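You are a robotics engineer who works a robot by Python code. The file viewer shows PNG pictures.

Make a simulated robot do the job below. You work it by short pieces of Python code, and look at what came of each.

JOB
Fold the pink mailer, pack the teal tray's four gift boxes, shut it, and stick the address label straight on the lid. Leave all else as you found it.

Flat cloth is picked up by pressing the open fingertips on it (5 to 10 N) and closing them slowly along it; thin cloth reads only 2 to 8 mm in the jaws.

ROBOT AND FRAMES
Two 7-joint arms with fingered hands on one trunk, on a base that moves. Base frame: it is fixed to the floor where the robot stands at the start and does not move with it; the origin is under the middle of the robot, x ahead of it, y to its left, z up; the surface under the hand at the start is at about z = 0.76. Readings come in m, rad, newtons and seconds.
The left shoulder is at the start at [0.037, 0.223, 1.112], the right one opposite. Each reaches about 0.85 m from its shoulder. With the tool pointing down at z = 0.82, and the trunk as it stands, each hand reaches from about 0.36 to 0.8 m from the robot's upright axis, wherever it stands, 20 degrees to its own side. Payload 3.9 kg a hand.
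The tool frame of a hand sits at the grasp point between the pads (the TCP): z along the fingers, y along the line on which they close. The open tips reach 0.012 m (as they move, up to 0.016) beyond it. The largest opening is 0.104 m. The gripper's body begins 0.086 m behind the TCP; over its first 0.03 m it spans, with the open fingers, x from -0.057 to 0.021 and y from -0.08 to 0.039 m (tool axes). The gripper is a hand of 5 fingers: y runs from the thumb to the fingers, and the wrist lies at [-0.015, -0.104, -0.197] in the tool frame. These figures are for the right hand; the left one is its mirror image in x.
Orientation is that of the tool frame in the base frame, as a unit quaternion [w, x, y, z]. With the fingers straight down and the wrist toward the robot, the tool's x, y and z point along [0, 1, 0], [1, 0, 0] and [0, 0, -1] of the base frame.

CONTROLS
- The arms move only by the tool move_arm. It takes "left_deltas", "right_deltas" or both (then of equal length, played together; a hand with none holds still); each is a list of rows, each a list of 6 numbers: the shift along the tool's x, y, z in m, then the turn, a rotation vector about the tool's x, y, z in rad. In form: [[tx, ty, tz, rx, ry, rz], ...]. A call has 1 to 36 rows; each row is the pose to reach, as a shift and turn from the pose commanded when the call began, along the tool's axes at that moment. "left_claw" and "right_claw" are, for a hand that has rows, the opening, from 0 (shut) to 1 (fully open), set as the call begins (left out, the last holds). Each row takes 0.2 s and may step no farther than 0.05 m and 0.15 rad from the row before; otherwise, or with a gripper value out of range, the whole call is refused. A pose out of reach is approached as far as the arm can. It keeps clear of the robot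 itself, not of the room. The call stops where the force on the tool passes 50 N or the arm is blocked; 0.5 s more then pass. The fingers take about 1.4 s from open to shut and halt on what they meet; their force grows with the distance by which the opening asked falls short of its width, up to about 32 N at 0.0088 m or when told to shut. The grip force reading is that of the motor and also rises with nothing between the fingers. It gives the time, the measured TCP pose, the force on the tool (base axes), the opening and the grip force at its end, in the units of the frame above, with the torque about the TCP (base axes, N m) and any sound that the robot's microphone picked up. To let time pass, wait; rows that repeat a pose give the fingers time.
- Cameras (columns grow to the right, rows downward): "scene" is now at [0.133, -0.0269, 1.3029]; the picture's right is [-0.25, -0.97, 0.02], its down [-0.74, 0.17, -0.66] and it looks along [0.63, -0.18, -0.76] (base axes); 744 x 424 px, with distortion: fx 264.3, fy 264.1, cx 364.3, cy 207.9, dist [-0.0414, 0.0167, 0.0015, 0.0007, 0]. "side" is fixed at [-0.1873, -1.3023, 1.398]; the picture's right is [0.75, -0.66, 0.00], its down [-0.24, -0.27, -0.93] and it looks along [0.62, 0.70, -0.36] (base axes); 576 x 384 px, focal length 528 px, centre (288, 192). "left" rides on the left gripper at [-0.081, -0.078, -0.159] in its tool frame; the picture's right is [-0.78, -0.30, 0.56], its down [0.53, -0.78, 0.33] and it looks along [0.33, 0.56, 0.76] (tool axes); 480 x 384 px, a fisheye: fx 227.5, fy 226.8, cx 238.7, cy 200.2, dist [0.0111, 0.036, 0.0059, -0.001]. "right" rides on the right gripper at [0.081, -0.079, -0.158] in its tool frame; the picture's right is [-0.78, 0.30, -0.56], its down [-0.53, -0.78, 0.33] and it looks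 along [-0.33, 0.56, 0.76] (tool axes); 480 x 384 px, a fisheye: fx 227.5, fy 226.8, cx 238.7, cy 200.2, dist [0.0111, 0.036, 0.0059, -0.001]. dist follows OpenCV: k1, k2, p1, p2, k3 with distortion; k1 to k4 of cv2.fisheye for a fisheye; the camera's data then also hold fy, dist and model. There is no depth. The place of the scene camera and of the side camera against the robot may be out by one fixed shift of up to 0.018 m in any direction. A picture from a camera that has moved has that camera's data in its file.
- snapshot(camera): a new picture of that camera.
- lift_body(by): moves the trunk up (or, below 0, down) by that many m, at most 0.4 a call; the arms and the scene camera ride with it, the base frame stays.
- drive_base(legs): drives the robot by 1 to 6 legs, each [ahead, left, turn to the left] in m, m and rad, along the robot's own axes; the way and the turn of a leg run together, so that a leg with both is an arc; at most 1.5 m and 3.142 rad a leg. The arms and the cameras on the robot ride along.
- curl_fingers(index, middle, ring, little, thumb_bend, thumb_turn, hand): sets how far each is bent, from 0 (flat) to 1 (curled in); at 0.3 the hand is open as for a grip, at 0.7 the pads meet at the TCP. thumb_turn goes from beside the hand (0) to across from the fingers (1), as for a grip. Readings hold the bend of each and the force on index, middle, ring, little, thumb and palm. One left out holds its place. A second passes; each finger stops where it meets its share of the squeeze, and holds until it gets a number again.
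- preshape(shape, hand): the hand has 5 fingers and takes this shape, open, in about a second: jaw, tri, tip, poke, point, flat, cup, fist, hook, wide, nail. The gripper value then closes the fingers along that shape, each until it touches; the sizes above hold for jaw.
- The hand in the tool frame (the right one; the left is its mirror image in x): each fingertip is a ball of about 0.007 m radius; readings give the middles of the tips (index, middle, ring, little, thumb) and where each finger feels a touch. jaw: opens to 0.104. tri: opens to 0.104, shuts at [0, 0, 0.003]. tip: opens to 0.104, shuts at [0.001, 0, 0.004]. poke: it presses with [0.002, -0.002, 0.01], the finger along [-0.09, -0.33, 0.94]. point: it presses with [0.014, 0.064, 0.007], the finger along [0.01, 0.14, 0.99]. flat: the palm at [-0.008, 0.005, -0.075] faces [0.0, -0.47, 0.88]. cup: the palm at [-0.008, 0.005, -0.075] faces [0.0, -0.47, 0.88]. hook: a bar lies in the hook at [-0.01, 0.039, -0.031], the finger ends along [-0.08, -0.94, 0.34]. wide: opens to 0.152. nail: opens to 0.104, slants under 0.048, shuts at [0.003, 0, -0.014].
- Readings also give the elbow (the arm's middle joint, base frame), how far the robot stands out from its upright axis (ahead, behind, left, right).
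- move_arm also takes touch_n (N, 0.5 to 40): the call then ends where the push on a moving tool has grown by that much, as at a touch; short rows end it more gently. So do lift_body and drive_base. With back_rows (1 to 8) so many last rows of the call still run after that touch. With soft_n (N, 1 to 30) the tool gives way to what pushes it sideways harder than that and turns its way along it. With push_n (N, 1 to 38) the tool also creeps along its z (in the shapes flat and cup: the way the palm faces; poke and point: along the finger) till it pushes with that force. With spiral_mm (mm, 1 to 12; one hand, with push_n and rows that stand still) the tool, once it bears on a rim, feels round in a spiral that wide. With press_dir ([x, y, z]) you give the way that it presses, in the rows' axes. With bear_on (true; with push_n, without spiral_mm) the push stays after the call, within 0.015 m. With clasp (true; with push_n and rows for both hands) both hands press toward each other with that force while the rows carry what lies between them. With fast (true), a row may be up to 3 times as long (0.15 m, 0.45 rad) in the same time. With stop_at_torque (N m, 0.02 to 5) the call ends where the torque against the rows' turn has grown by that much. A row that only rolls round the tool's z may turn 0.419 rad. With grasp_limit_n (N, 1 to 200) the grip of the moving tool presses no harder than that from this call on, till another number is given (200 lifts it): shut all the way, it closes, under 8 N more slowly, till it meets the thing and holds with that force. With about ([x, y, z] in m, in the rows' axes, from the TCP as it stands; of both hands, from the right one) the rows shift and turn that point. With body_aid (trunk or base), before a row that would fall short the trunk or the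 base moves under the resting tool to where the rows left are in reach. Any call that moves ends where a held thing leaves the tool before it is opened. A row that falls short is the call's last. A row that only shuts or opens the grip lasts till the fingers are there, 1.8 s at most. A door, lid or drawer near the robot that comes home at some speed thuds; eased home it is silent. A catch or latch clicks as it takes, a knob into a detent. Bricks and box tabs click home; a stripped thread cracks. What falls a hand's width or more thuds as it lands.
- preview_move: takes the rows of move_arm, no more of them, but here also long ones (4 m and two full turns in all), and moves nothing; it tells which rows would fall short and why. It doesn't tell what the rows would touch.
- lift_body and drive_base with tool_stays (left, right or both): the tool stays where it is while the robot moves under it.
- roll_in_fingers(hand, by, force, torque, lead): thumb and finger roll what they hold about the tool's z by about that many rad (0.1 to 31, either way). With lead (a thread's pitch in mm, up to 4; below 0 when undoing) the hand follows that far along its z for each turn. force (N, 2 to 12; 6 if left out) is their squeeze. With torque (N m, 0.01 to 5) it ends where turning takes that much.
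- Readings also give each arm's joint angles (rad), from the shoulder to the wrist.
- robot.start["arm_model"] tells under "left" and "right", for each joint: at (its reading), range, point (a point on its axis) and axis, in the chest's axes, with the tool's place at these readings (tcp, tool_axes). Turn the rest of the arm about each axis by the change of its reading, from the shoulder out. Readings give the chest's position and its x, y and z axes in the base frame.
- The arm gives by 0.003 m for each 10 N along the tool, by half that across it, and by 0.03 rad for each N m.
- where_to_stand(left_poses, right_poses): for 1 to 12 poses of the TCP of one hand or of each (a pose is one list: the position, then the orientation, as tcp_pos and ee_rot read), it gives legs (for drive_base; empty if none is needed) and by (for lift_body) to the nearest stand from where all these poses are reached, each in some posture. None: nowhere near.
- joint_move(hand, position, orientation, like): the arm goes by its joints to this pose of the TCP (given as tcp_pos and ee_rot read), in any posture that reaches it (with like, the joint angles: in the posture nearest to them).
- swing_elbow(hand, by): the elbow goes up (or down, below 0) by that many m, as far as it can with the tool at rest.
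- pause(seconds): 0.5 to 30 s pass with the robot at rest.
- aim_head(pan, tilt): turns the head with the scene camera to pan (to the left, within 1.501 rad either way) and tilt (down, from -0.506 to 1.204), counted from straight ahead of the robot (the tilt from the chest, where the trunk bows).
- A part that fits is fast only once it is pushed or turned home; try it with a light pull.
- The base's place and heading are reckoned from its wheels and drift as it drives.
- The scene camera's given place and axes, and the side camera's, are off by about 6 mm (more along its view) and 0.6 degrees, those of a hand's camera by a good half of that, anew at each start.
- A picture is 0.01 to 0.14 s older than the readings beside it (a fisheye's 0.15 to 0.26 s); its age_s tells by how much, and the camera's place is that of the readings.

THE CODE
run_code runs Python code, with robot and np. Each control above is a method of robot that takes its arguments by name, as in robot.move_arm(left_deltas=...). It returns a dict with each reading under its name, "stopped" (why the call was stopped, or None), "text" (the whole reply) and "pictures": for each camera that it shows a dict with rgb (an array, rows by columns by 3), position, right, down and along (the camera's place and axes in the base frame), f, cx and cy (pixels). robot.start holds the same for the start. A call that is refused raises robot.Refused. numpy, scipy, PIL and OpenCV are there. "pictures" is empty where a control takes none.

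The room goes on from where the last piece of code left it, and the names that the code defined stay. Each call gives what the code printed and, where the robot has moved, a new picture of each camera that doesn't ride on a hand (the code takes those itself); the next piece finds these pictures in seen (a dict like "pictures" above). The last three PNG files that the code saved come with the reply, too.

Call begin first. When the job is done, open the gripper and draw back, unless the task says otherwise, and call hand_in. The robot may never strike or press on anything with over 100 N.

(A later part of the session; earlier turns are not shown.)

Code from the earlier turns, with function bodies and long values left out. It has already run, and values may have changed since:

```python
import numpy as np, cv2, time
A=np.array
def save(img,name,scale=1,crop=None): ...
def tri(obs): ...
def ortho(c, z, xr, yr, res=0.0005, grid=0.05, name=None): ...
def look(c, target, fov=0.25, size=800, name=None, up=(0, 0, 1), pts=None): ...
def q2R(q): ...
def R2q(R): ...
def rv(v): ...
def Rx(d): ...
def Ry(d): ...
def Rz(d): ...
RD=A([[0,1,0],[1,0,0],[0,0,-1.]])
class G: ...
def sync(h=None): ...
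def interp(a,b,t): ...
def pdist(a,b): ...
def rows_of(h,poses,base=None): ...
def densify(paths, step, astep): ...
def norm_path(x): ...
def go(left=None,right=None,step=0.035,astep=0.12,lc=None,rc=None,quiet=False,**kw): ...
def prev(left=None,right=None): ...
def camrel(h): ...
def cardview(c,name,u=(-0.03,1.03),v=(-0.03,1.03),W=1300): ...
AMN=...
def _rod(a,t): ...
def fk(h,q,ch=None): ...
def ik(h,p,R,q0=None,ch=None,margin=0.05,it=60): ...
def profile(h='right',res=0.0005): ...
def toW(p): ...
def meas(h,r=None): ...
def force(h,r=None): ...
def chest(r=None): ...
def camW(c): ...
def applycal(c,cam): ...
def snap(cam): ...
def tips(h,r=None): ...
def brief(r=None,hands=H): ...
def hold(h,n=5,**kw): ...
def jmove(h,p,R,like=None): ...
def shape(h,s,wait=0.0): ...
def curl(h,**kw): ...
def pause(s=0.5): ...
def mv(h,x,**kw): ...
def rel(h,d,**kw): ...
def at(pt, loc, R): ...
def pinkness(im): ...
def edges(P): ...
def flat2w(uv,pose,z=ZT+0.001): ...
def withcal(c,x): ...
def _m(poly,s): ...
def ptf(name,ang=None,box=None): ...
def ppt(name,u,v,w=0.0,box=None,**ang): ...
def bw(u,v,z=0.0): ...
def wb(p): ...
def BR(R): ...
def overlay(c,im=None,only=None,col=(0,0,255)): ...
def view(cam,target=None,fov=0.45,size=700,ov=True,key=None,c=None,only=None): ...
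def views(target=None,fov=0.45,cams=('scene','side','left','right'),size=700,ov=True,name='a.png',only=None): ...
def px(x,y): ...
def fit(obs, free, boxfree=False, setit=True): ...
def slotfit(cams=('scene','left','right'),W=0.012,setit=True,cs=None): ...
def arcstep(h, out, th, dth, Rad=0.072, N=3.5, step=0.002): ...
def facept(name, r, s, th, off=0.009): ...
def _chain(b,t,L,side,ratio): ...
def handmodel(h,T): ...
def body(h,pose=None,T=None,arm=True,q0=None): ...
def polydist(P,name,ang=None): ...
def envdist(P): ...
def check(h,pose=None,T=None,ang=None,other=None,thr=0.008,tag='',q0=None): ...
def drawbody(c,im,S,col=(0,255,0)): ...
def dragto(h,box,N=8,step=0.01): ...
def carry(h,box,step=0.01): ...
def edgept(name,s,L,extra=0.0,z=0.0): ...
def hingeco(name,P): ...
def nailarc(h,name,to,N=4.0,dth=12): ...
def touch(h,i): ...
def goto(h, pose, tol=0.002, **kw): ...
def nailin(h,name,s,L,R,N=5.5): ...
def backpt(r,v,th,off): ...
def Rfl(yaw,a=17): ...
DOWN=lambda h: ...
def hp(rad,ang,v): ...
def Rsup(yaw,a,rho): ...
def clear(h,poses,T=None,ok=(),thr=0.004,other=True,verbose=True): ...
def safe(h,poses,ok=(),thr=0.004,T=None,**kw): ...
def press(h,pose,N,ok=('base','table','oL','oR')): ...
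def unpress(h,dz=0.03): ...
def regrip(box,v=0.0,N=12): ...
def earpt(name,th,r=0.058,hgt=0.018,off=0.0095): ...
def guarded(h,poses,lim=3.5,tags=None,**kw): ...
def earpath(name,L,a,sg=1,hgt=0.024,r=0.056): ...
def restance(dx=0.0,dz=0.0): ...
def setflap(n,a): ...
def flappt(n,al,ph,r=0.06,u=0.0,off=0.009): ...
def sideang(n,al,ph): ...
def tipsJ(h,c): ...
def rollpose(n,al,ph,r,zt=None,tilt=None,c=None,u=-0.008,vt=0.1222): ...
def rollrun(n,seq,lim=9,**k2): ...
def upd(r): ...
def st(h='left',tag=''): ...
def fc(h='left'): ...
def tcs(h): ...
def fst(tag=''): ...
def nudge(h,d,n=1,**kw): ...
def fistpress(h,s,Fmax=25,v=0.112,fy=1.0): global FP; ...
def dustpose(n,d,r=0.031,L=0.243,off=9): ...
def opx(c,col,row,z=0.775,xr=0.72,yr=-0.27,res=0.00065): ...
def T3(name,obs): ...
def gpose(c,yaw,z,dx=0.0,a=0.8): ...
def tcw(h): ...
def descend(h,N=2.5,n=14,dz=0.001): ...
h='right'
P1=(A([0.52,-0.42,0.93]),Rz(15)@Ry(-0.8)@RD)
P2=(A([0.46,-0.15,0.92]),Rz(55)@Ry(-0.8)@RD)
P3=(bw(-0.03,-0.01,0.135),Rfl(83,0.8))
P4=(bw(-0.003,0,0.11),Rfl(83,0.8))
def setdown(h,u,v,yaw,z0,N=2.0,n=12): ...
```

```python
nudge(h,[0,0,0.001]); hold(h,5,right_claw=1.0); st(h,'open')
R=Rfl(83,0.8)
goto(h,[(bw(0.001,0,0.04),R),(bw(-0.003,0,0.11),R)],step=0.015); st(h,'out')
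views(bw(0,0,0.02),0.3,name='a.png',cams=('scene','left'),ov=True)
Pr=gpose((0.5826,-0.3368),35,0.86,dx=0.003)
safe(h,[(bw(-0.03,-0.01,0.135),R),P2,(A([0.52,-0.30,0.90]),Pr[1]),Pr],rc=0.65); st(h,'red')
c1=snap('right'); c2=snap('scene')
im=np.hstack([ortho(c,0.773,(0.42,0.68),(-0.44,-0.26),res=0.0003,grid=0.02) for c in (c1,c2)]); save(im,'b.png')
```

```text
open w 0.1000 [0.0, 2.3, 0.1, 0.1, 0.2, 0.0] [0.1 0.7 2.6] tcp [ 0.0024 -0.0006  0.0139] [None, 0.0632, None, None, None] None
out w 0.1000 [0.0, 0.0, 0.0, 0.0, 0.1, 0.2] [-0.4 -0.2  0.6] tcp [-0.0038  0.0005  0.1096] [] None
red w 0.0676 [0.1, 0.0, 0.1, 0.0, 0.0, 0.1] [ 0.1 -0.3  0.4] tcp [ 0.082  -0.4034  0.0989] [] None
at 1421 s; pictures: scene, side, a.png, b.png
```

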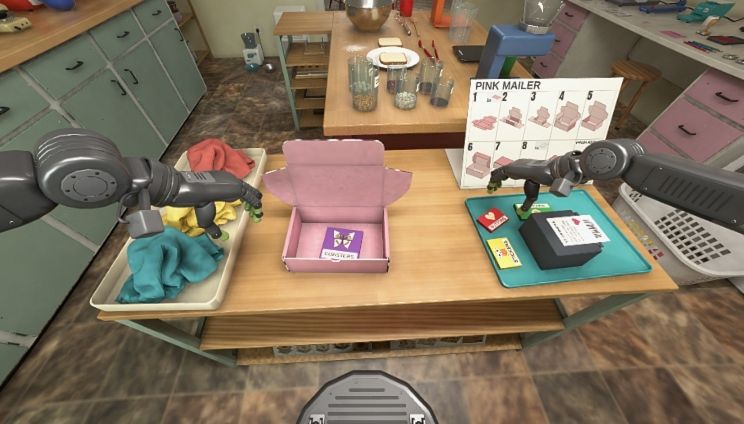

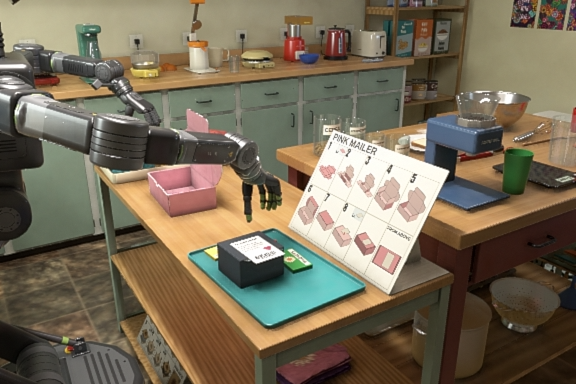

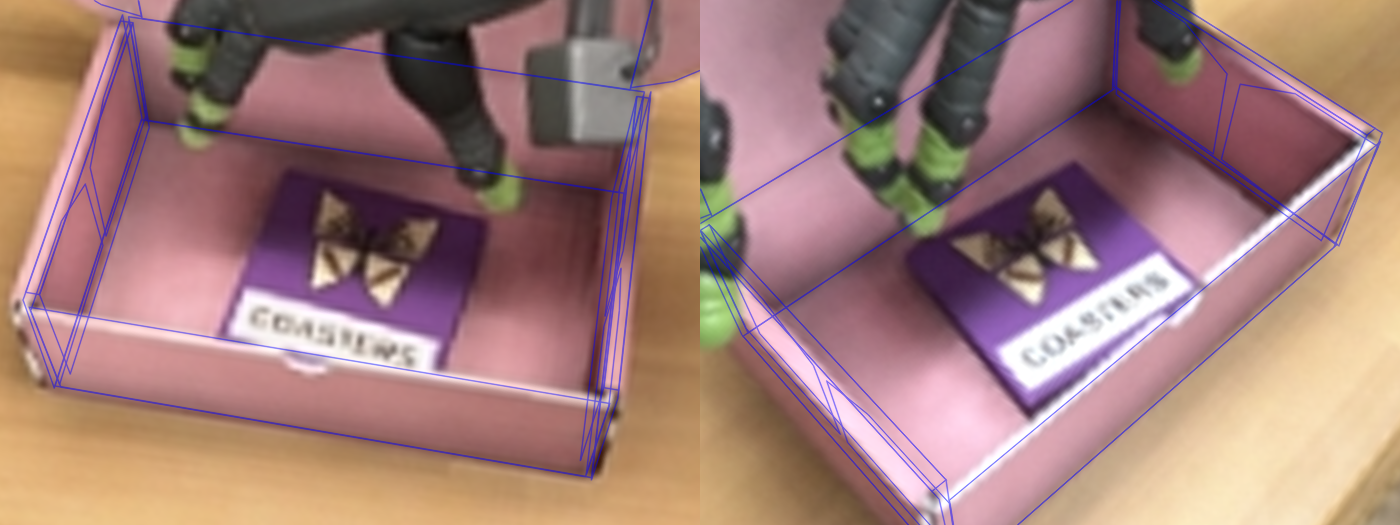

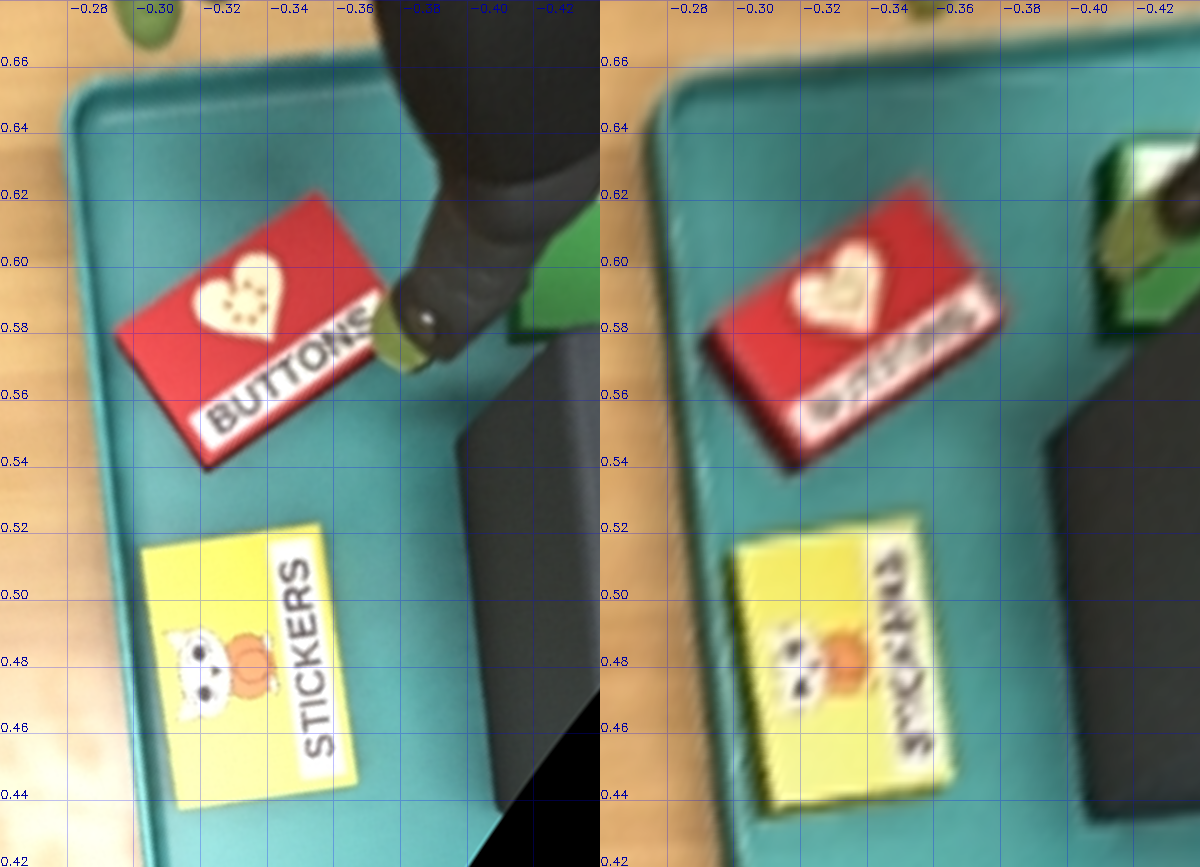

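```python
Pg=gpose((0.62,-0.50),0,0.90)
safe(h,[(A([0.59,-0.34,0.90]),Pr[1]),Pg]); 
c1=snap('right'); c2=snap('scene')
im=np.hstack([ortho(c,0.773,(0.50,0.72),(-0.66,-0.38),res=0.0004,grid=0.02) for c in (c1,c2)]); save(im,'b.png')
def Tjaw(c,h='right'):
    T0=A([[0.006,0.007,0.004],[-0.011,0.007,0.004],[-0.027,0.008,0],[-0.042,0.01,-0.012],[0,-0.008,0.003]]); T1=A([[0.006,0.059,0.003],[-0.011,0.059,0.004],[-0.028,0.06,0],[-0.043,0.057,-0.019],[0,-0.06,0.002]])
    T=T0+(T1-T0)*c
    if h=='left': T[:,0]*=-1
    return T
for yaw in (-84,-60,-30,0,30,60,96):
    for c in (0.2,1.0):
        check(h,gpose((0.609,-0.4625),yaw,0.785 if c<1 else 0.775),T=Tjaw(c),tag='%d %.1f'%(yaw,c))
```

```text
-84 0.2 right ik 0mm 0.00 [ 1.3  0.8 -1.6  1.1  0.9 -1.4  2. ]  tray[middle3 -5,index3 -4,thumb3 -4,ring3 -1] disp[little2 -3,little3 -2,little1 -2,ring1 12] label[little1 0,little2 0,little3 15,ring1 15]
-84 1.0 right ik 0mm 0.00 [ 1.3  0.7 -1.6  1.   0.8 -1.4  2. ]  table[thumb3 4,middle3 4,index3 5] tray[thumb3 -14,middle3 -14,index3 -13,ring3 -10] disp[little1 6,little2 7,little3 12,ring1 14] label[little1 -0,little2 -0,little3 14,ring1 15]
-60 0.2 right ik 0mm 0.00 [ 1.3  0.9 -1.6  1.3  0.7 -1.2  1.7]  tray[middle3 -5,index3 -4,thumb3 -4,ring3 -1] disp[little3 10,little2 16,little1 19] label[little2 19,little1 19]
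-60 1.0 right ik 0mm 0.00 [ 1.3  0.9 -1.6  1.2  0.7 -1.2  1.7]  table[thumb3 4,middle3 4,index3 5] tray[thumb3 -14,middle3 -14,index3 -13,ring3 -10] disp[thumb3 17,thumb2 17,thumb1 19,palm 20]
-30 0.2 right ik 0mm 0.00 [ 1.2  1.  -1.6  1.3  0.8 -0.8  1.2]  tray[middle3 -5,index3 -4,thumb3 -4,ring3 -1] disp[thumb1 7,thumb2 10,thumb3 14]
-30 1.0 right ik 0mm 0.00 [ 1.2  1.  -1.6  1.3  0.8 -0.8  1.2]  table[thumb3 4,middle3 4,index3 5] tray[thumb3 -14,middle3 -14,index3 -13,ring3 -10] disp[thumb2 -8,thumb3 -8,thumb1 -4]
0 0.2 right ik 0mm 0.00 [ 1.2  1.1 -1.5  1.2  1.3 -0.5  0.3]  tray[middle3 -5,index3 -4,thumb3 -4,ring3 -1] disp[thumb1 -2,thumb2 1,thumb3 7]
0 1.0 right ik 0mm 0.00 [ 1.2  1.1 -1.6  1.2  1.3 -0.5  0.3]  table[thumb3 4,middle3 4,index3 5] tray[thumb3 -14,middle3 -14,index3 -13,ring3 -10] disp[thumb2 -21,thumb3 -21,thumb1 -12]
30 0.2 right ik 0mm 0.00 [ 1.1  1.  -1.3  0.9  1.9 -0.8 -0.9]  tray[middle3 -5,index3 -4,thumb3 -4,ring3 -1] disp[thumb1 -1,thumb2 1,thumb3 8] label[thumb1 15,thumb2 17]
30 1.0 right ik 0mm 0.00 [ 1.1  1.  -1.2  0.9  2.  -0.8 -0.9]  table[thumb3 4,middle3 4,index3 5] tray[thumb3 -14,middle3 -14,index3 -13,ring3 -10] disp[thumb2 -17,thumb3 -17,thumb1 -12] label[thumb1 6,thumb2 8]
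60 0.2 right ik 2mm 0.00 [ 1.2  0.6 -1.1  0.1  2.  -1.4 -1.7]  tray[middle3 -5,index3 -4,thumb3 -4,ring3 -1] disp[thumb1 9,thumb2 12,thumb3 18] label[thumb1 13,thumb2 16]
60 1.0 right ik 5mm 0.01 [ 1.2  0.7 -1.1  0.2  2.  -1.3 -1.7]  table[thumb3 4,middle3 4,index3 5] tray[thumb3 -14,middle3 -14,index3 -13,ring3 -10] disp[thumb1 1,thumb2 4,thumb3 7] label[thumb1 5,thumb2 7]
96 0.2 right ik 49mm 0.08 [ 1.3  0.7 -1.4  0.4  2.1 -1.5 -2.1]  tray[middle3 -5,index3 -4,thumb3 -4,ring3 -1]
96 1.0 right ik 52mm 0.07 [ 1.3  0.7 -1.4  0.4  2.1 -1.5 -2.1]  table[thumb3 4,middle3 4,index3 5] tray[thumb3 -14,middle3 -14,index3 -13,ring3 -10]
at 1424 s; pictures: scene, side, b.png
```

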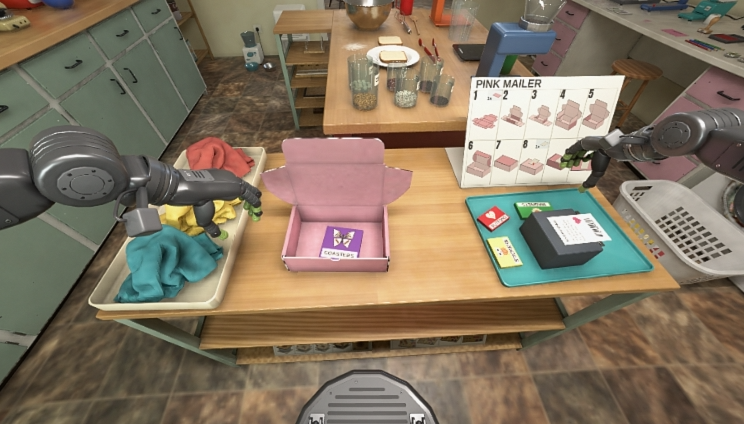

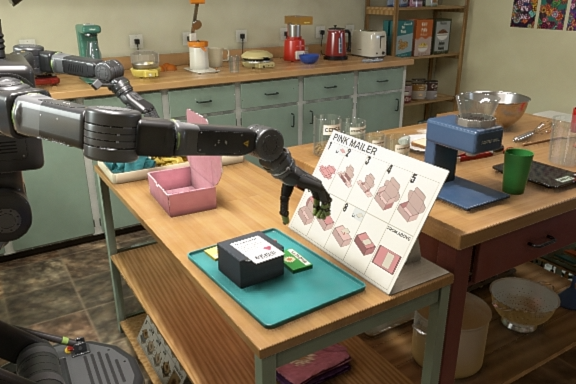

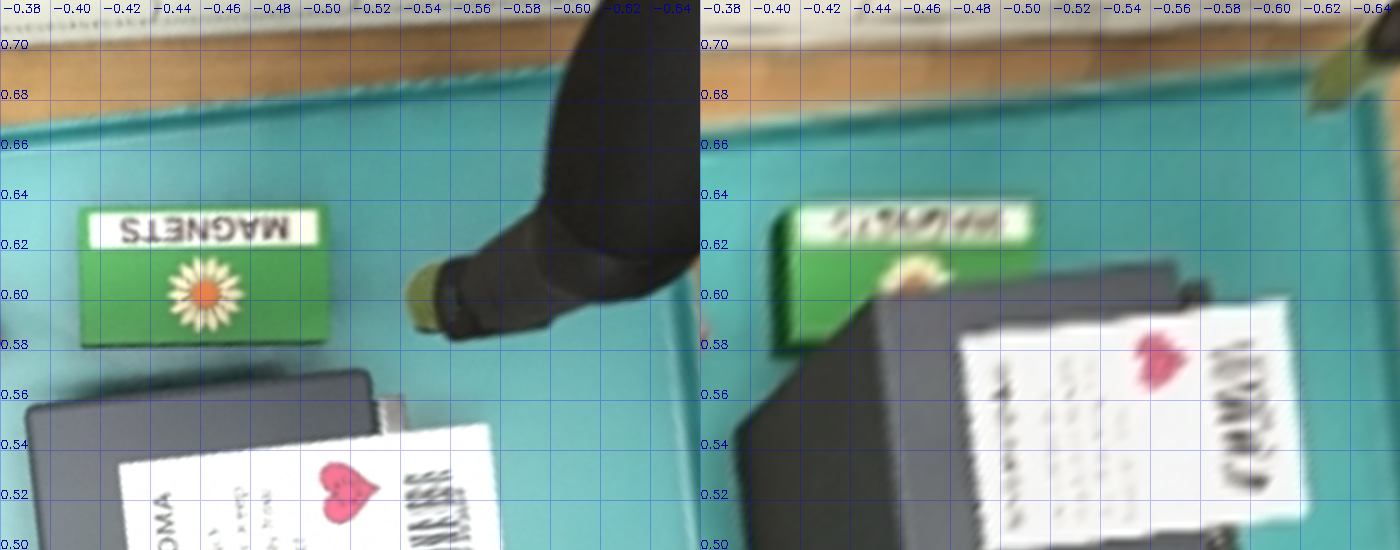

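```python
print(AMN['right']['rng'])
shape(h,'wide'); hold(h,6,right_claw=0.75); st(h,'wide'); print(A(G.r['right_fingertips']))
Tw=A(G.r['right_fingertips'])
for yaw in (-89,):
    for a in (-10,-6,0.8,6,10):
        P=gpose((0.610,-0.462),yaw,0.775,dx=0.003,a=a); print(P[1][:,2])
        check(h,P,T=Tw,tag='%d %.1f'%(yaw,a),thr=0.01)
```

```text
[[-1.1519  2.9671]
 [-0.4014  2.5656]
 [-2.5656  2.5656]
 [ 0.0349  2.5133]
 [-2.8623  2.8623]
 [-2.0071  2.0071]
 [-3.002   3.002 ]]
wide w 0.1144 [0.0, 0.0, 0.0, 0.0, 0.0, 0.0] [-0.2 -0.2  0.3] tcp [ 0.1227 -0.5652  0.1409] [] None
[[ 0.0056  0.0632 -0.0007]
 [-0.0113  0.0652  0.0013]
 [-0.0272  0.0646 -0.0024]
 [-0.0425  0.0605 -0.0223]
 [ 0.0001 -0.0649 -0.0007]]
[-0.003   0.1736 -0.9848]
-89 -10.0 right ik 0mm 0.00 [ 1.3  0.7 -1.6  0.9  1.1 -1.3  1.9]  table[middle3 -5,index3 -3,ring3 -2] tray[ring3 -20,index3 -19,middle3 -18,middle2 -7] disp[little1 8,little3 14,palm 15,ring1 16] label[little1 -2,little2 -2,ring1 14,palm 17]
[-0.0018  0.1045 -0.9945]
-89 -6.0 right ik 0mm 0.00 [ 1.3  0.7 -1.6  0.9  1.  -1.4  1.9]  table[middle3 -1,index3 1,ring3 3] tray[middle3 -19,index3 -17,ring3 -15,thumb3 -4] disp[little1 8,little2 13,little3 13,ring1 15] label[little1 -2,little2 -2,ring1 14,ring2 18]
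[ 0.0002 -0.014  -0.9999]
-89 0.8 right ik 0mm 0.00 [ 1.3  0.7 -1.6  0.9  0.9 -1.4  2. ]  table[thumb3 7,middle3 7,index3 9] tray[thumb3 -11,middle3 -11,index3 -9,ring3 -7] disp[little1 7,little2 7,little3 11,ring1 14] label[little2 -1,little1 1,little3 11,ring1 15]
[ 0.0018 -0.1045 -0.9945]
-89 6.0 right ik 0mm 0.00 [ 1.3  0.7 -1.6  0.9  0.8 -1.5  2. ]  table[thumb3 1] tray[thumb3 -17,middle3 -5,index3 -3,ring3 -2] disp[little2 3,little1 6,little3 9,ring1 14] label[little2 0,little1 5,little3 6,ring1 15]
[ 0.003  -0.1736 -0.9848]
-89 10.0 right ik 0mm 0.00 [ 1.3  0.6 -1.6  0.9  0.7 -1.5  2.1]  table[thumb3 -4] tray[thumb3 -19,middle3 -1,index3 1,ring3 3] disp[little2 2,little3 7,little1 8,ring1 14] label[little2 1,little3 4,little1 8,ring1 15]
at 1427 s; pictures: scene, side
```

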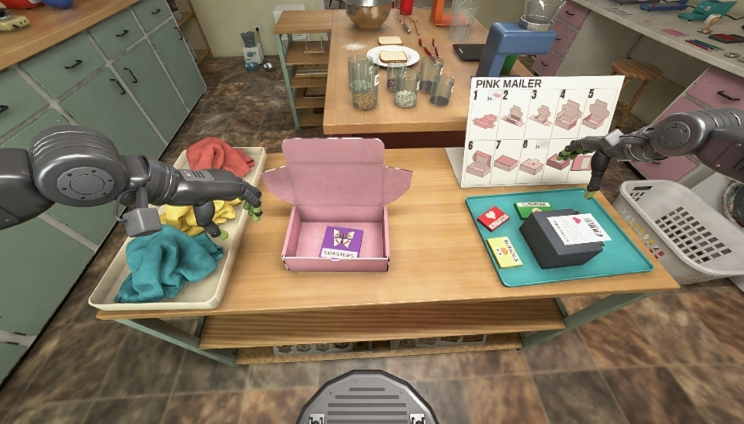

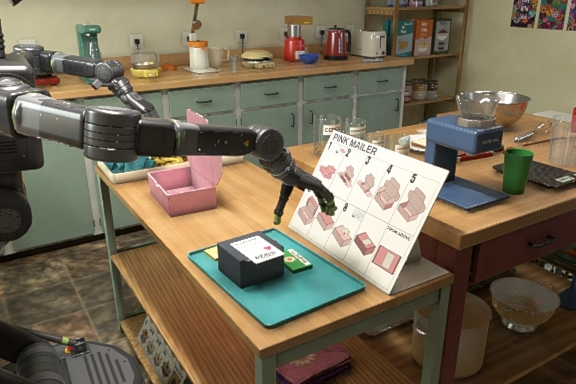

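```python
def gp2(c,yaw,z,dx=0.0,lean=0.0,a=0.8):
    R0=Rz(yaw)@Ry(-a)@RD; return (A([c[0],c[1],z])+R0[:,0]*dx,R0@Ry(-lean))
for l in (0,5,8):
    P=gp2((0.610,-0.462),-89,0.775,0.003,l); check(h,P,T=Tw,tag=str(l),thr=0.01); print(P[0]+Tw@P[1].T)
Pg=gp2((0.610,-0.462),-89,0.875,0.003,5)
mid=gp2((0.615,-0.48),-45,0.90)
print(clear(h,[mid,Pg])); r=prev(right=[mid,Pg])
```

```text
0 right ik 0mm 0.00 [ 1.3  0.7 -1.6  0.9  0.9 -1.4  2. ]  table[thumb3 7,middle3 7,index3 9] tray[thumb3 -11,middle3 -11,index3 -9,ring3 -7] disp[little1 7,little2 7,little3 11,ring1 14] label[little2 -1,little1 1,little3 11,ring1 15]
[[ 0.6197 -0.525   0.7766]
 [ 0.6028 -0.5273  0.7746]
 [ 0.5869 -0.527   0.7783]
 [ 0.5716 -0.5229  0.7981]
 [ 0.612  -0.3971  0.7748]]
5 right ik 0mm 0.00 [ 1.3  0.6 -1.7  0.8  0.9 -1.5  1.9]  table[thumb3 7,middle3 8,index3 8] tray[thumb3 -11,middle3 -10,index3 -10,ring3 -5] disp[little2 10,little1 12,little3 12] label[little2 5,little1 8,little3 10,ring1 19]
[[ 0.6197 -0.525   0.7761]
 [ 0.6028 -0.5273  0.7756]
 [ 0.5872 -0.5269  0.7807]
 [ 0.5737 -0.5228  0.8018]
 [ 0.612  -0.3971  0.7748]]
8 right ik 0mm 0.00 [ 1.3  0.6 -1.7  0.7  1.  -1.5  1.8]  table[thumb3 7,index3 8,middle3 8] tray[thumb3 -11,index3 -10,middle3 -10,ring3 -4] disp[little3 12,little2 13,little1 15] label[little2 7,little3 10,little1 12]
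[[ 0.6197 -0.525   0.7758]
 [ 0.6028 -0.5273  0.7762]
 [ 0.5875 -0.5269  0.7821]
 [ 0.5751 -0.5227  0.8038]
 [ 0.6121 -0.3971  0.7748]]
clear right 
True
every row is in reach
right fingertips at the last pose, as now bent (base frame): [[0.584, -0.493, 0.875], [0.567, -0.491, 0.876], [0.552, -0.487, 0.881], [0.539, -0.481, 0.902], [0.604, -0.366, 0.876]]
at 1427 s; pictures: scene, side
```

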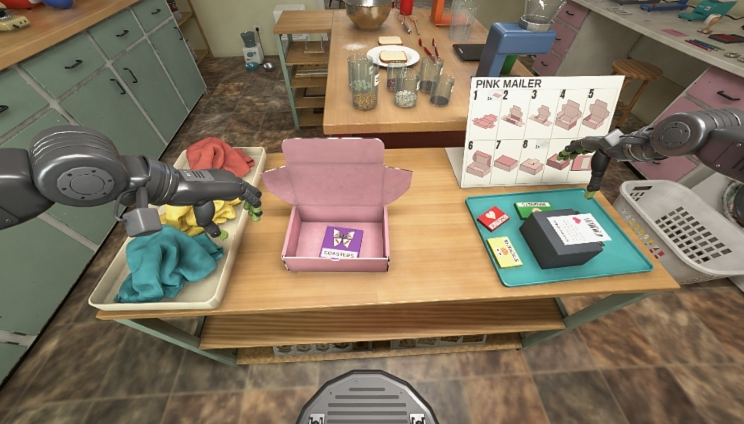

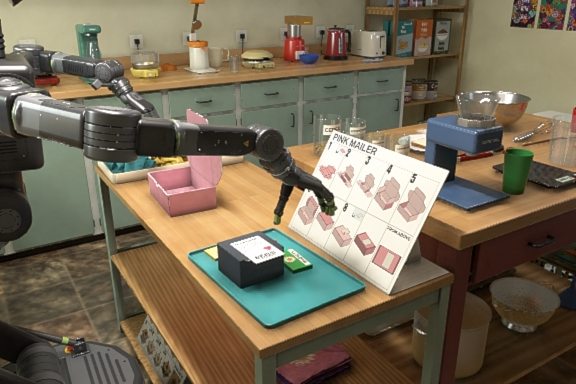

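```python
Pg=gp2((0.610,-0.462),-89,0.875,0.003,6)
safe(h,[mid,Pg]); st(h,'above')
goto(h,gp2((0.610,-0.462),-89,0.80,0.003,6),step=0.012); st(h,'low'); print(tips(h))
views(A([0.61,-0.462,0.78]),0.28,cams=('side','right'),ov=False,name='a.png',size=700)
c1=snap('right'); im=ortho(c1,0.773,(0.53,0.69),(-0.56,-0.36),res=0.00025,grid=0.02); save(im,'b.png')
```

```text
above w 0.1144 [0.0, 0.0, 0.1, 0.0, 0.1, 0.0] [-0.8 -0.4  0.1] tcp [ 0.1162 -0.5306  0.1168] [] None
low w 0.1144 [0.1, 0.0, 0.0, 0.1, 0.0, 0.0] [-0.7 -0.6 -0.1] tcp [ 0.1166 -0.5302  0.0414] [] None
[[ 0.6207 -0.5258  0.8024]
 [ 0.6038 -0.5282  0.8021]
 [ 0.5883 -0.5279  0.8074]
 [ 0.575  -0.5238  0.8287]
 [ 0.6122 -0.3979  0.8012]]
at 1434 s; pictures: scene, side, a.png, b.png
```

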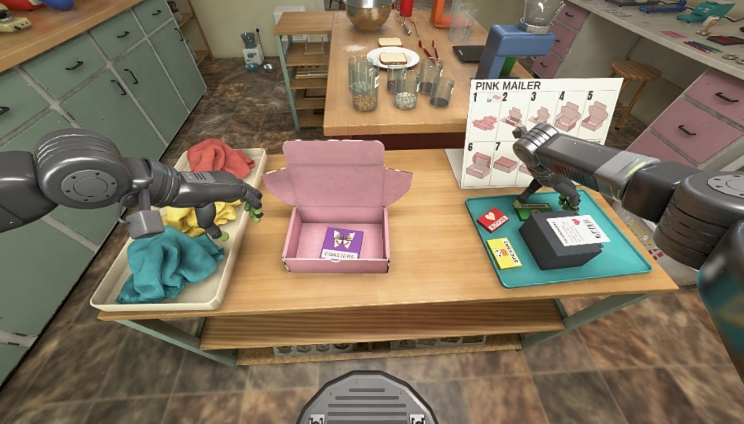

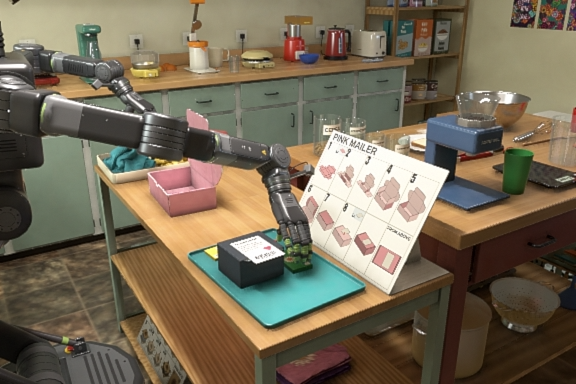

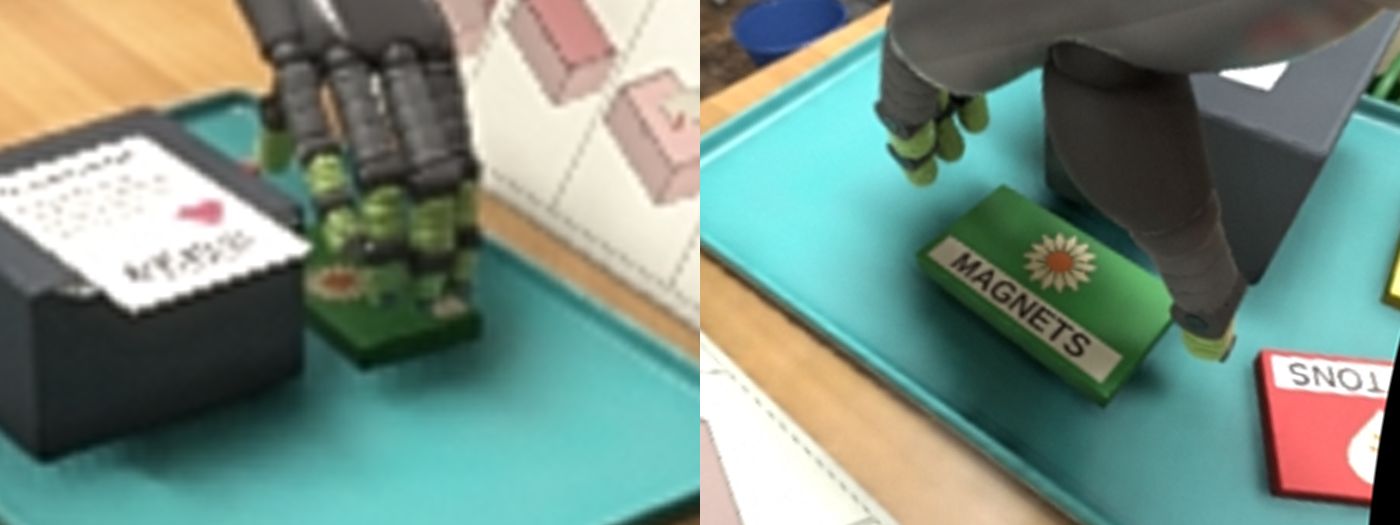

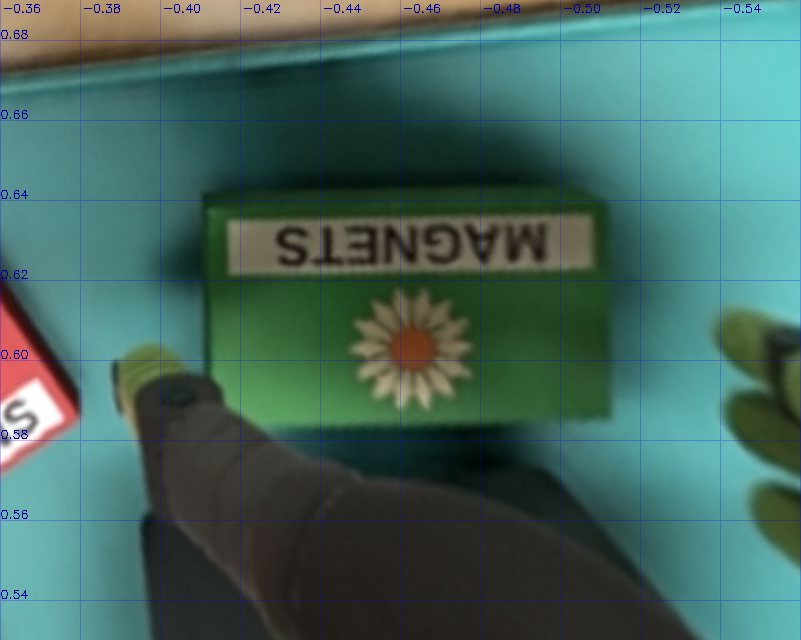

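```python
goto(h,gp2((0.610,-0.4615),-89,0.777,0.003,6),step=0.008); st(h,'low')
descend(h,N=1.5,n=10); print(tips(h))
```

```text
low w 0.1144 [0.0, 0.0, 0.1, 1.5, 0.0, 0.0] [ 2.   0.2 -0.7] tcp [ 0.1174 -0.5283  0.0176] [None, None, None, 0.0431, None] None
down [ 0.6139 -0.4629  0.7748] [0.0, 0.0, 0.0, 1.7, 0.0, 0.0] [1.  0.9 1.1] [None, None, None, [0.5679, -0.5041, 0.8347], None]
[[ 0.6212 -0.5259  0.7757]
 [ 0.6042 -0.5284  0.7755]
 [ 0.5888 -0.5281  0.7808]
 [ 0.574  -0.5246  0.8015]
 [ 0.6125 -0.399   0.776 ]]
at 1436 s; pictures: scene, side
```

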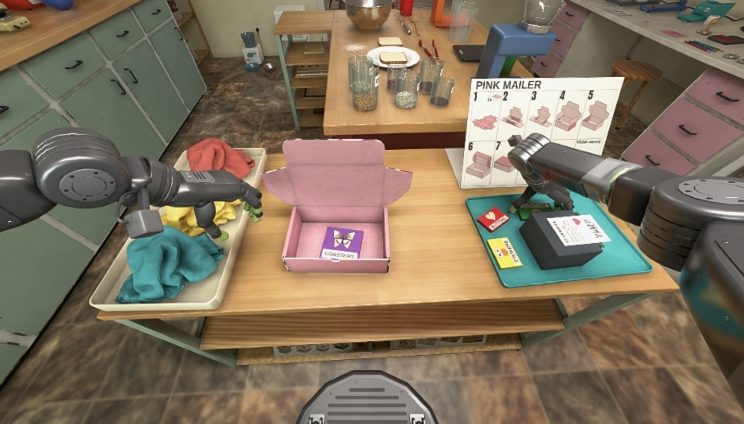

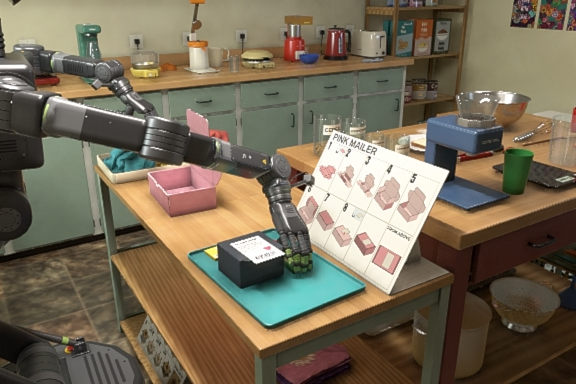

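```python
goto(h,gp2((0.610,-0.4615),-89,0.776,0.0065,9),step=0.008); st(h,'low')
descend(h,N=1.5,n=10); print(tips(h))
```

```text
low w 0.1144 [0.1, 0.0, 0.0, 0.0, 0.1, 0.0] [-0.2 -0.1  0.3] tcp [ 0.1199 -0.5297  0.0147] [] None
down [ 0.6176 -0.4606  0.7732] [1.7, 0.0, 0.1, 0.0, 5.4, 0.1] [0.4 1.  7.2] [[0.6252, -0.5217, 0.7656], None, None, None, [0.6177, -0.3974, 0.7649]]
[[ 0.625  -0.5186  0.7707]
 [ 0.6077 -0.5215  0.7726]
 [ 0.5921 -0.5236  0.7797]
 [ 0.5779 -0.5225  0.8027]
 [ 0.6156 -0.4044  0.7723]]
at 1441 s; pictures: scene, side
```

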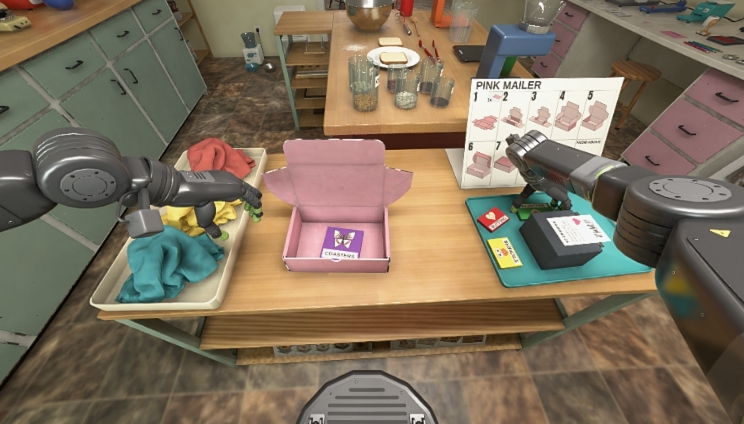

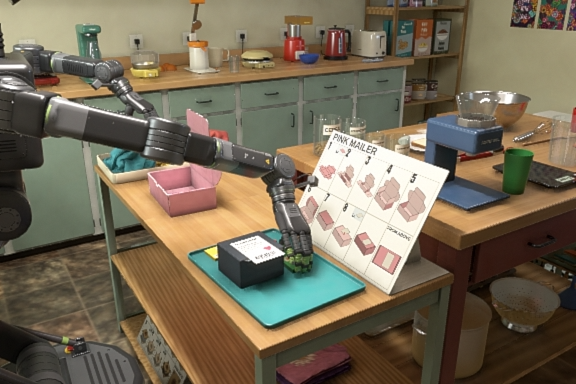

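```python
print(G.r['right_gripper_width'],G.cmd[h][0])
nudge(h,[0,0,0.0015]); st(h,'up'); print(tips(h))
r=hold(h,8,right_claw=0.45,grasp_limit_n=12); st(h,'closed'); print(tips(h)); print(tcw(h))
views(A([0.61,-0.462,0.78]),0.25,cams=('side','right'),ov=False,name='a.png',size=700)
```

```text
0.1127 [ 0.6165 -0.4614  0.769 ]
up w 0.1115 [0.2, 0.6, 0.0, 0.0, 1.7, 0.1] [ 0.7 -0.6  2.4] tcp [ 0.119  -0.5302  0.0118] [None, 0.0654, None, None, -0.0635] None
[[ 0.6227 -0.5245  0.7696]
 [ 0.6061 -0.5256  0.7727]
 [ 0.5907 -0.527   0.7784]
 [ 0.5781 -0.5257  0.8021]
 [ 0.6141 -0.4007  0.7714]]
closed w 0.0963 [6.1, 2.3, 1.4, 0.1, 10.4, 0.0] [1.  0.6 7.1] tcp [ 0.1202 -0.5294  0.0152] [0.0502, 0.0531, 0.0509, None, -0.0501] None
[[ 0.6234 -0.5173  0.7717]
 [ 0.6066 -0.5178  0.773 ]
 [ 0.5906 -0.5175  0.78  ]
 [ 0.5779 -0.5152  0.7993]
 [ 0.6147 -0.4063  0.773 ]]
[[0.6239, -0.512, 0.7772], [0.607, -0.5153, 0.7711], [0.5904, -0.5133, 0.776], None, [0.6167, -0.4118, 0.7769]]
at 1444 s; pictures: scene, side, a.png
```

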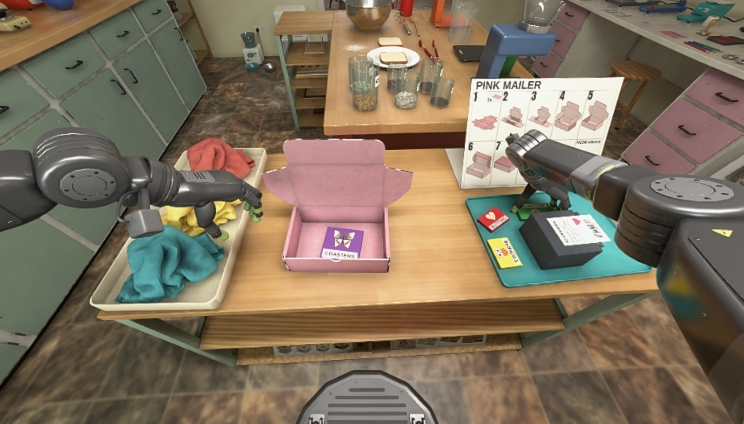

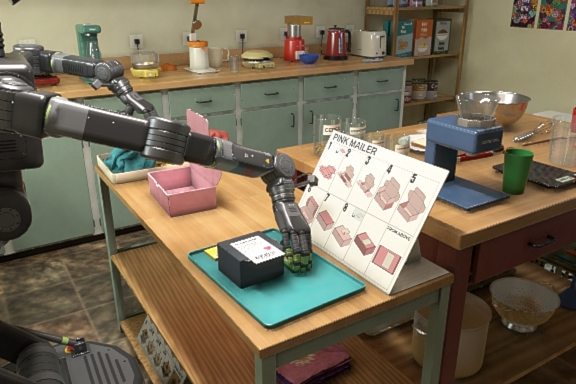

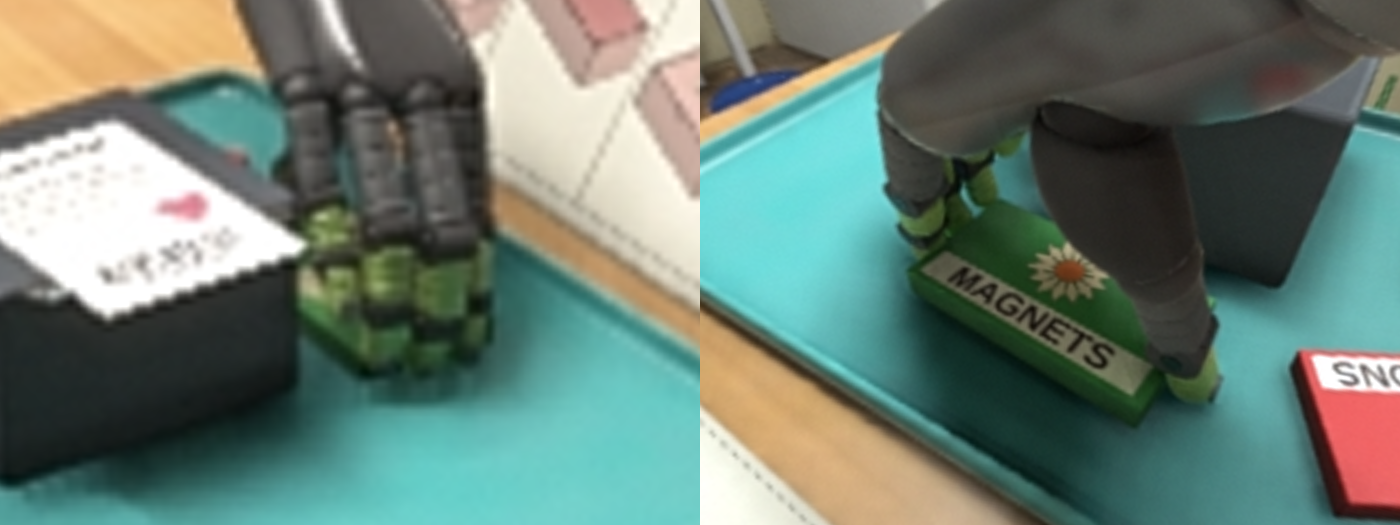

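```python
nudge(h,[0,0,0.006],2); nudge(h,[0.001,0,0.008],2); st(h,'14'); print(tcw(h))
nudge(h,[0.004,0,0.02],3); st(h,'34'); print(tcw(h))
views(A([0.61,-0.462,0.80]),0.25,cams=('side','right'),ov=False,name='a.png',size=700)
```

```text
14 w 0.0964 [6.7, 1.9, 1.1, 0.0, 9.5, 0.1] [-0.  -0.3 -0.6] tcp [ 0.121  -0.5295  0.025 ] [0.0506, 0.0511, 0.0512, None, -0.0487] None
[[0.6247, -0.5126, 0.787], [0.6073, -0.5134, 0.7836], [0.5919, -0.5137, 0.7861], None, [0.6173, -0.4134, 0.7845]]
34 w 0.0978 [7.6, 1.5, 0.6, 0.0, 9.8, 0.1] [-0.4  0.1 -0.1] tcp [ 0.1257 -0.529   0.0451] [0.0509, 0.0517, 0.051, None, -0.0482] None
[[0.6299, -0.5125, 0.8049], [0.6135, -0.5136, 0.8035], [0.5966, -0.5132, 0.8051], None, [0.6211, -0.4135, 0.8051]]
at 1447 s; pictures: scene, side, a.png
```

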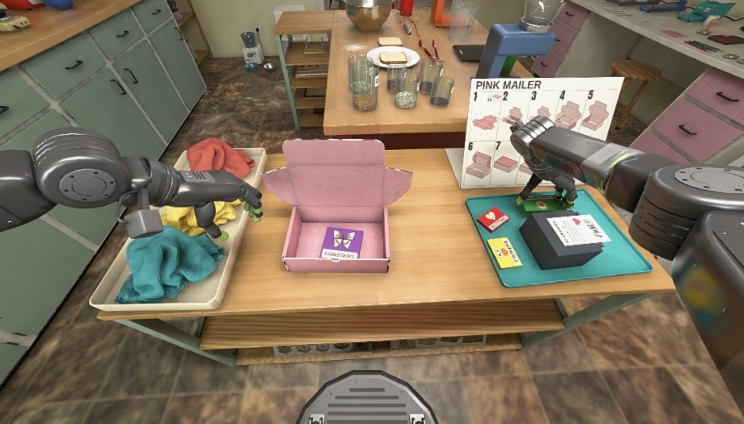

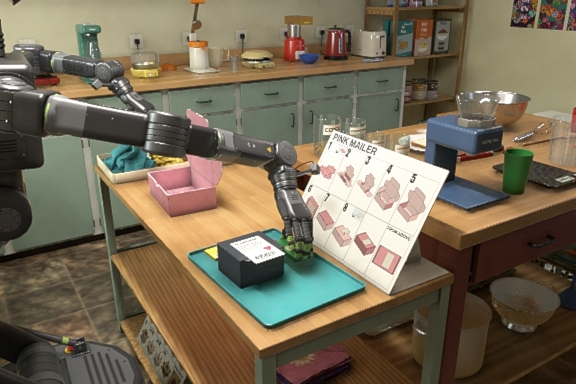

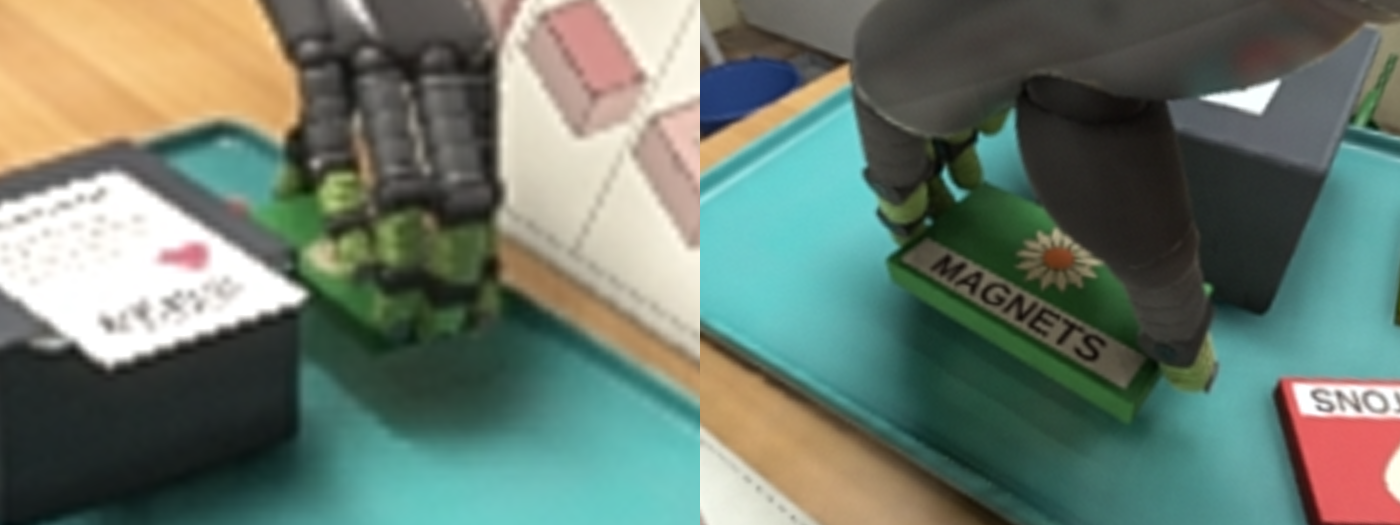

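```python
p,R=G.cmd[h]
mv(h,(A([p[0],p[1],0.885]),R),step=0.02,quiet=True); st(h,'up')
LEAN=9
path=[gp2((0.59,-0.44),-50,0.905,0,LEAN),gp2((0.54,-0.36),0,0.91,0,LEAN),gp2((0.46,-0.15),55,0.92,0,LEAN),(bw(-0.03,-0.01,0.135),Rfl(83,0.8)@Ry(-LEAN)),(bw(0.0,0,0.11),Rfl(84,0.8)@Ry(-LEAN))]
safe(h,path,step=0.025,astep=0.09); st(h,'above')
views(bw(0,0,0.06),0.36,name='a.png',ov=False)
```

```text
up w 0.0974 [7.4, 1.7, 0.6, 0.0, 10.0, 0.0] [ 0.1  0.2 -0.1] tcp [ 0.1256 -0.5307  0.1243] [0.0511, 0.0506, 0.0506, None, -0.0488] None
  ** heard: thud
t=1454.2 stopped=stopped in row 7 (right hand): the held thing left the tool; the commanded pose is now the measured one
 right p=[ 0.4892 -0.2285  0.9152] F=[-0.2  0.2  0.4] w=0.0745 ff=[0.0, 0.0, 0.1, 0.0, 0.0, 0.1]
  heard: thud | stopped in row 7 (right hand): the held thing left the tool; the commanded pose is now the measured one
Traceback (most recent call last):
  File "code191", line 5, in <module>
    safe(h,path,step=0.025,astep=0.09); st(h,'above')
    ~~~~^^^^^^^^^^^^^^^^^^^^^^^^^^^^^^
  File "code41", line 6, in goto
    kw.setdefault('quiet',True); r=mv(h,pose,**kw); tgt=pose[-1] if isinstance(pose,list) else pose
                                   ~~^^^^^^^^^^^^^
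RuntimeError: stopped
at 1454 s; pictures: scene, side
```

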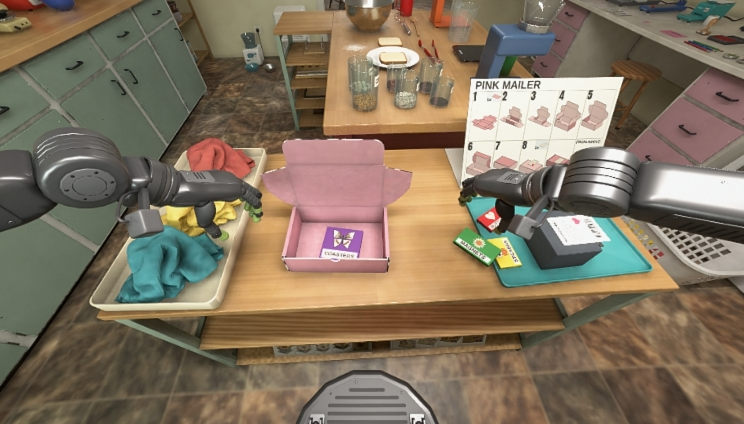

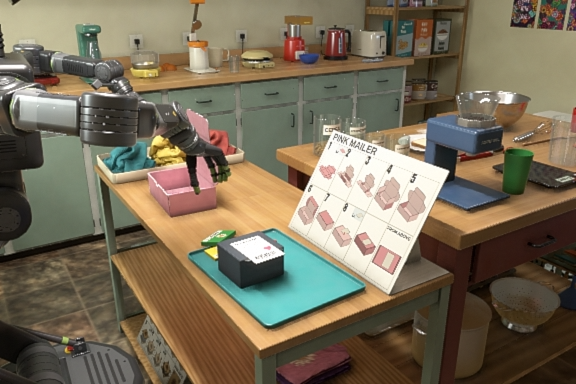

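```python
shape(h,'jaw'); hold(h,5,right_claw=0.75)
safe(h,gp2((0.53,-0.31),0,0.88))
views(A([0.50,-0.29,0.775]),0.26,cams=('scene','side','left','right'),ov=False,name='a.png',size=700)
c1=snap('right'); c2=snap('scene')
im=np.hstack([ortho(c,0.785,(0.40,0.66),(-0.42,-0.20),res=0.00033,grid=0.02) for c in (c1,c2)]); save(im,'b.png')
```

```text
at 1460 s; pictures: scene, side, a.png, b.png
```

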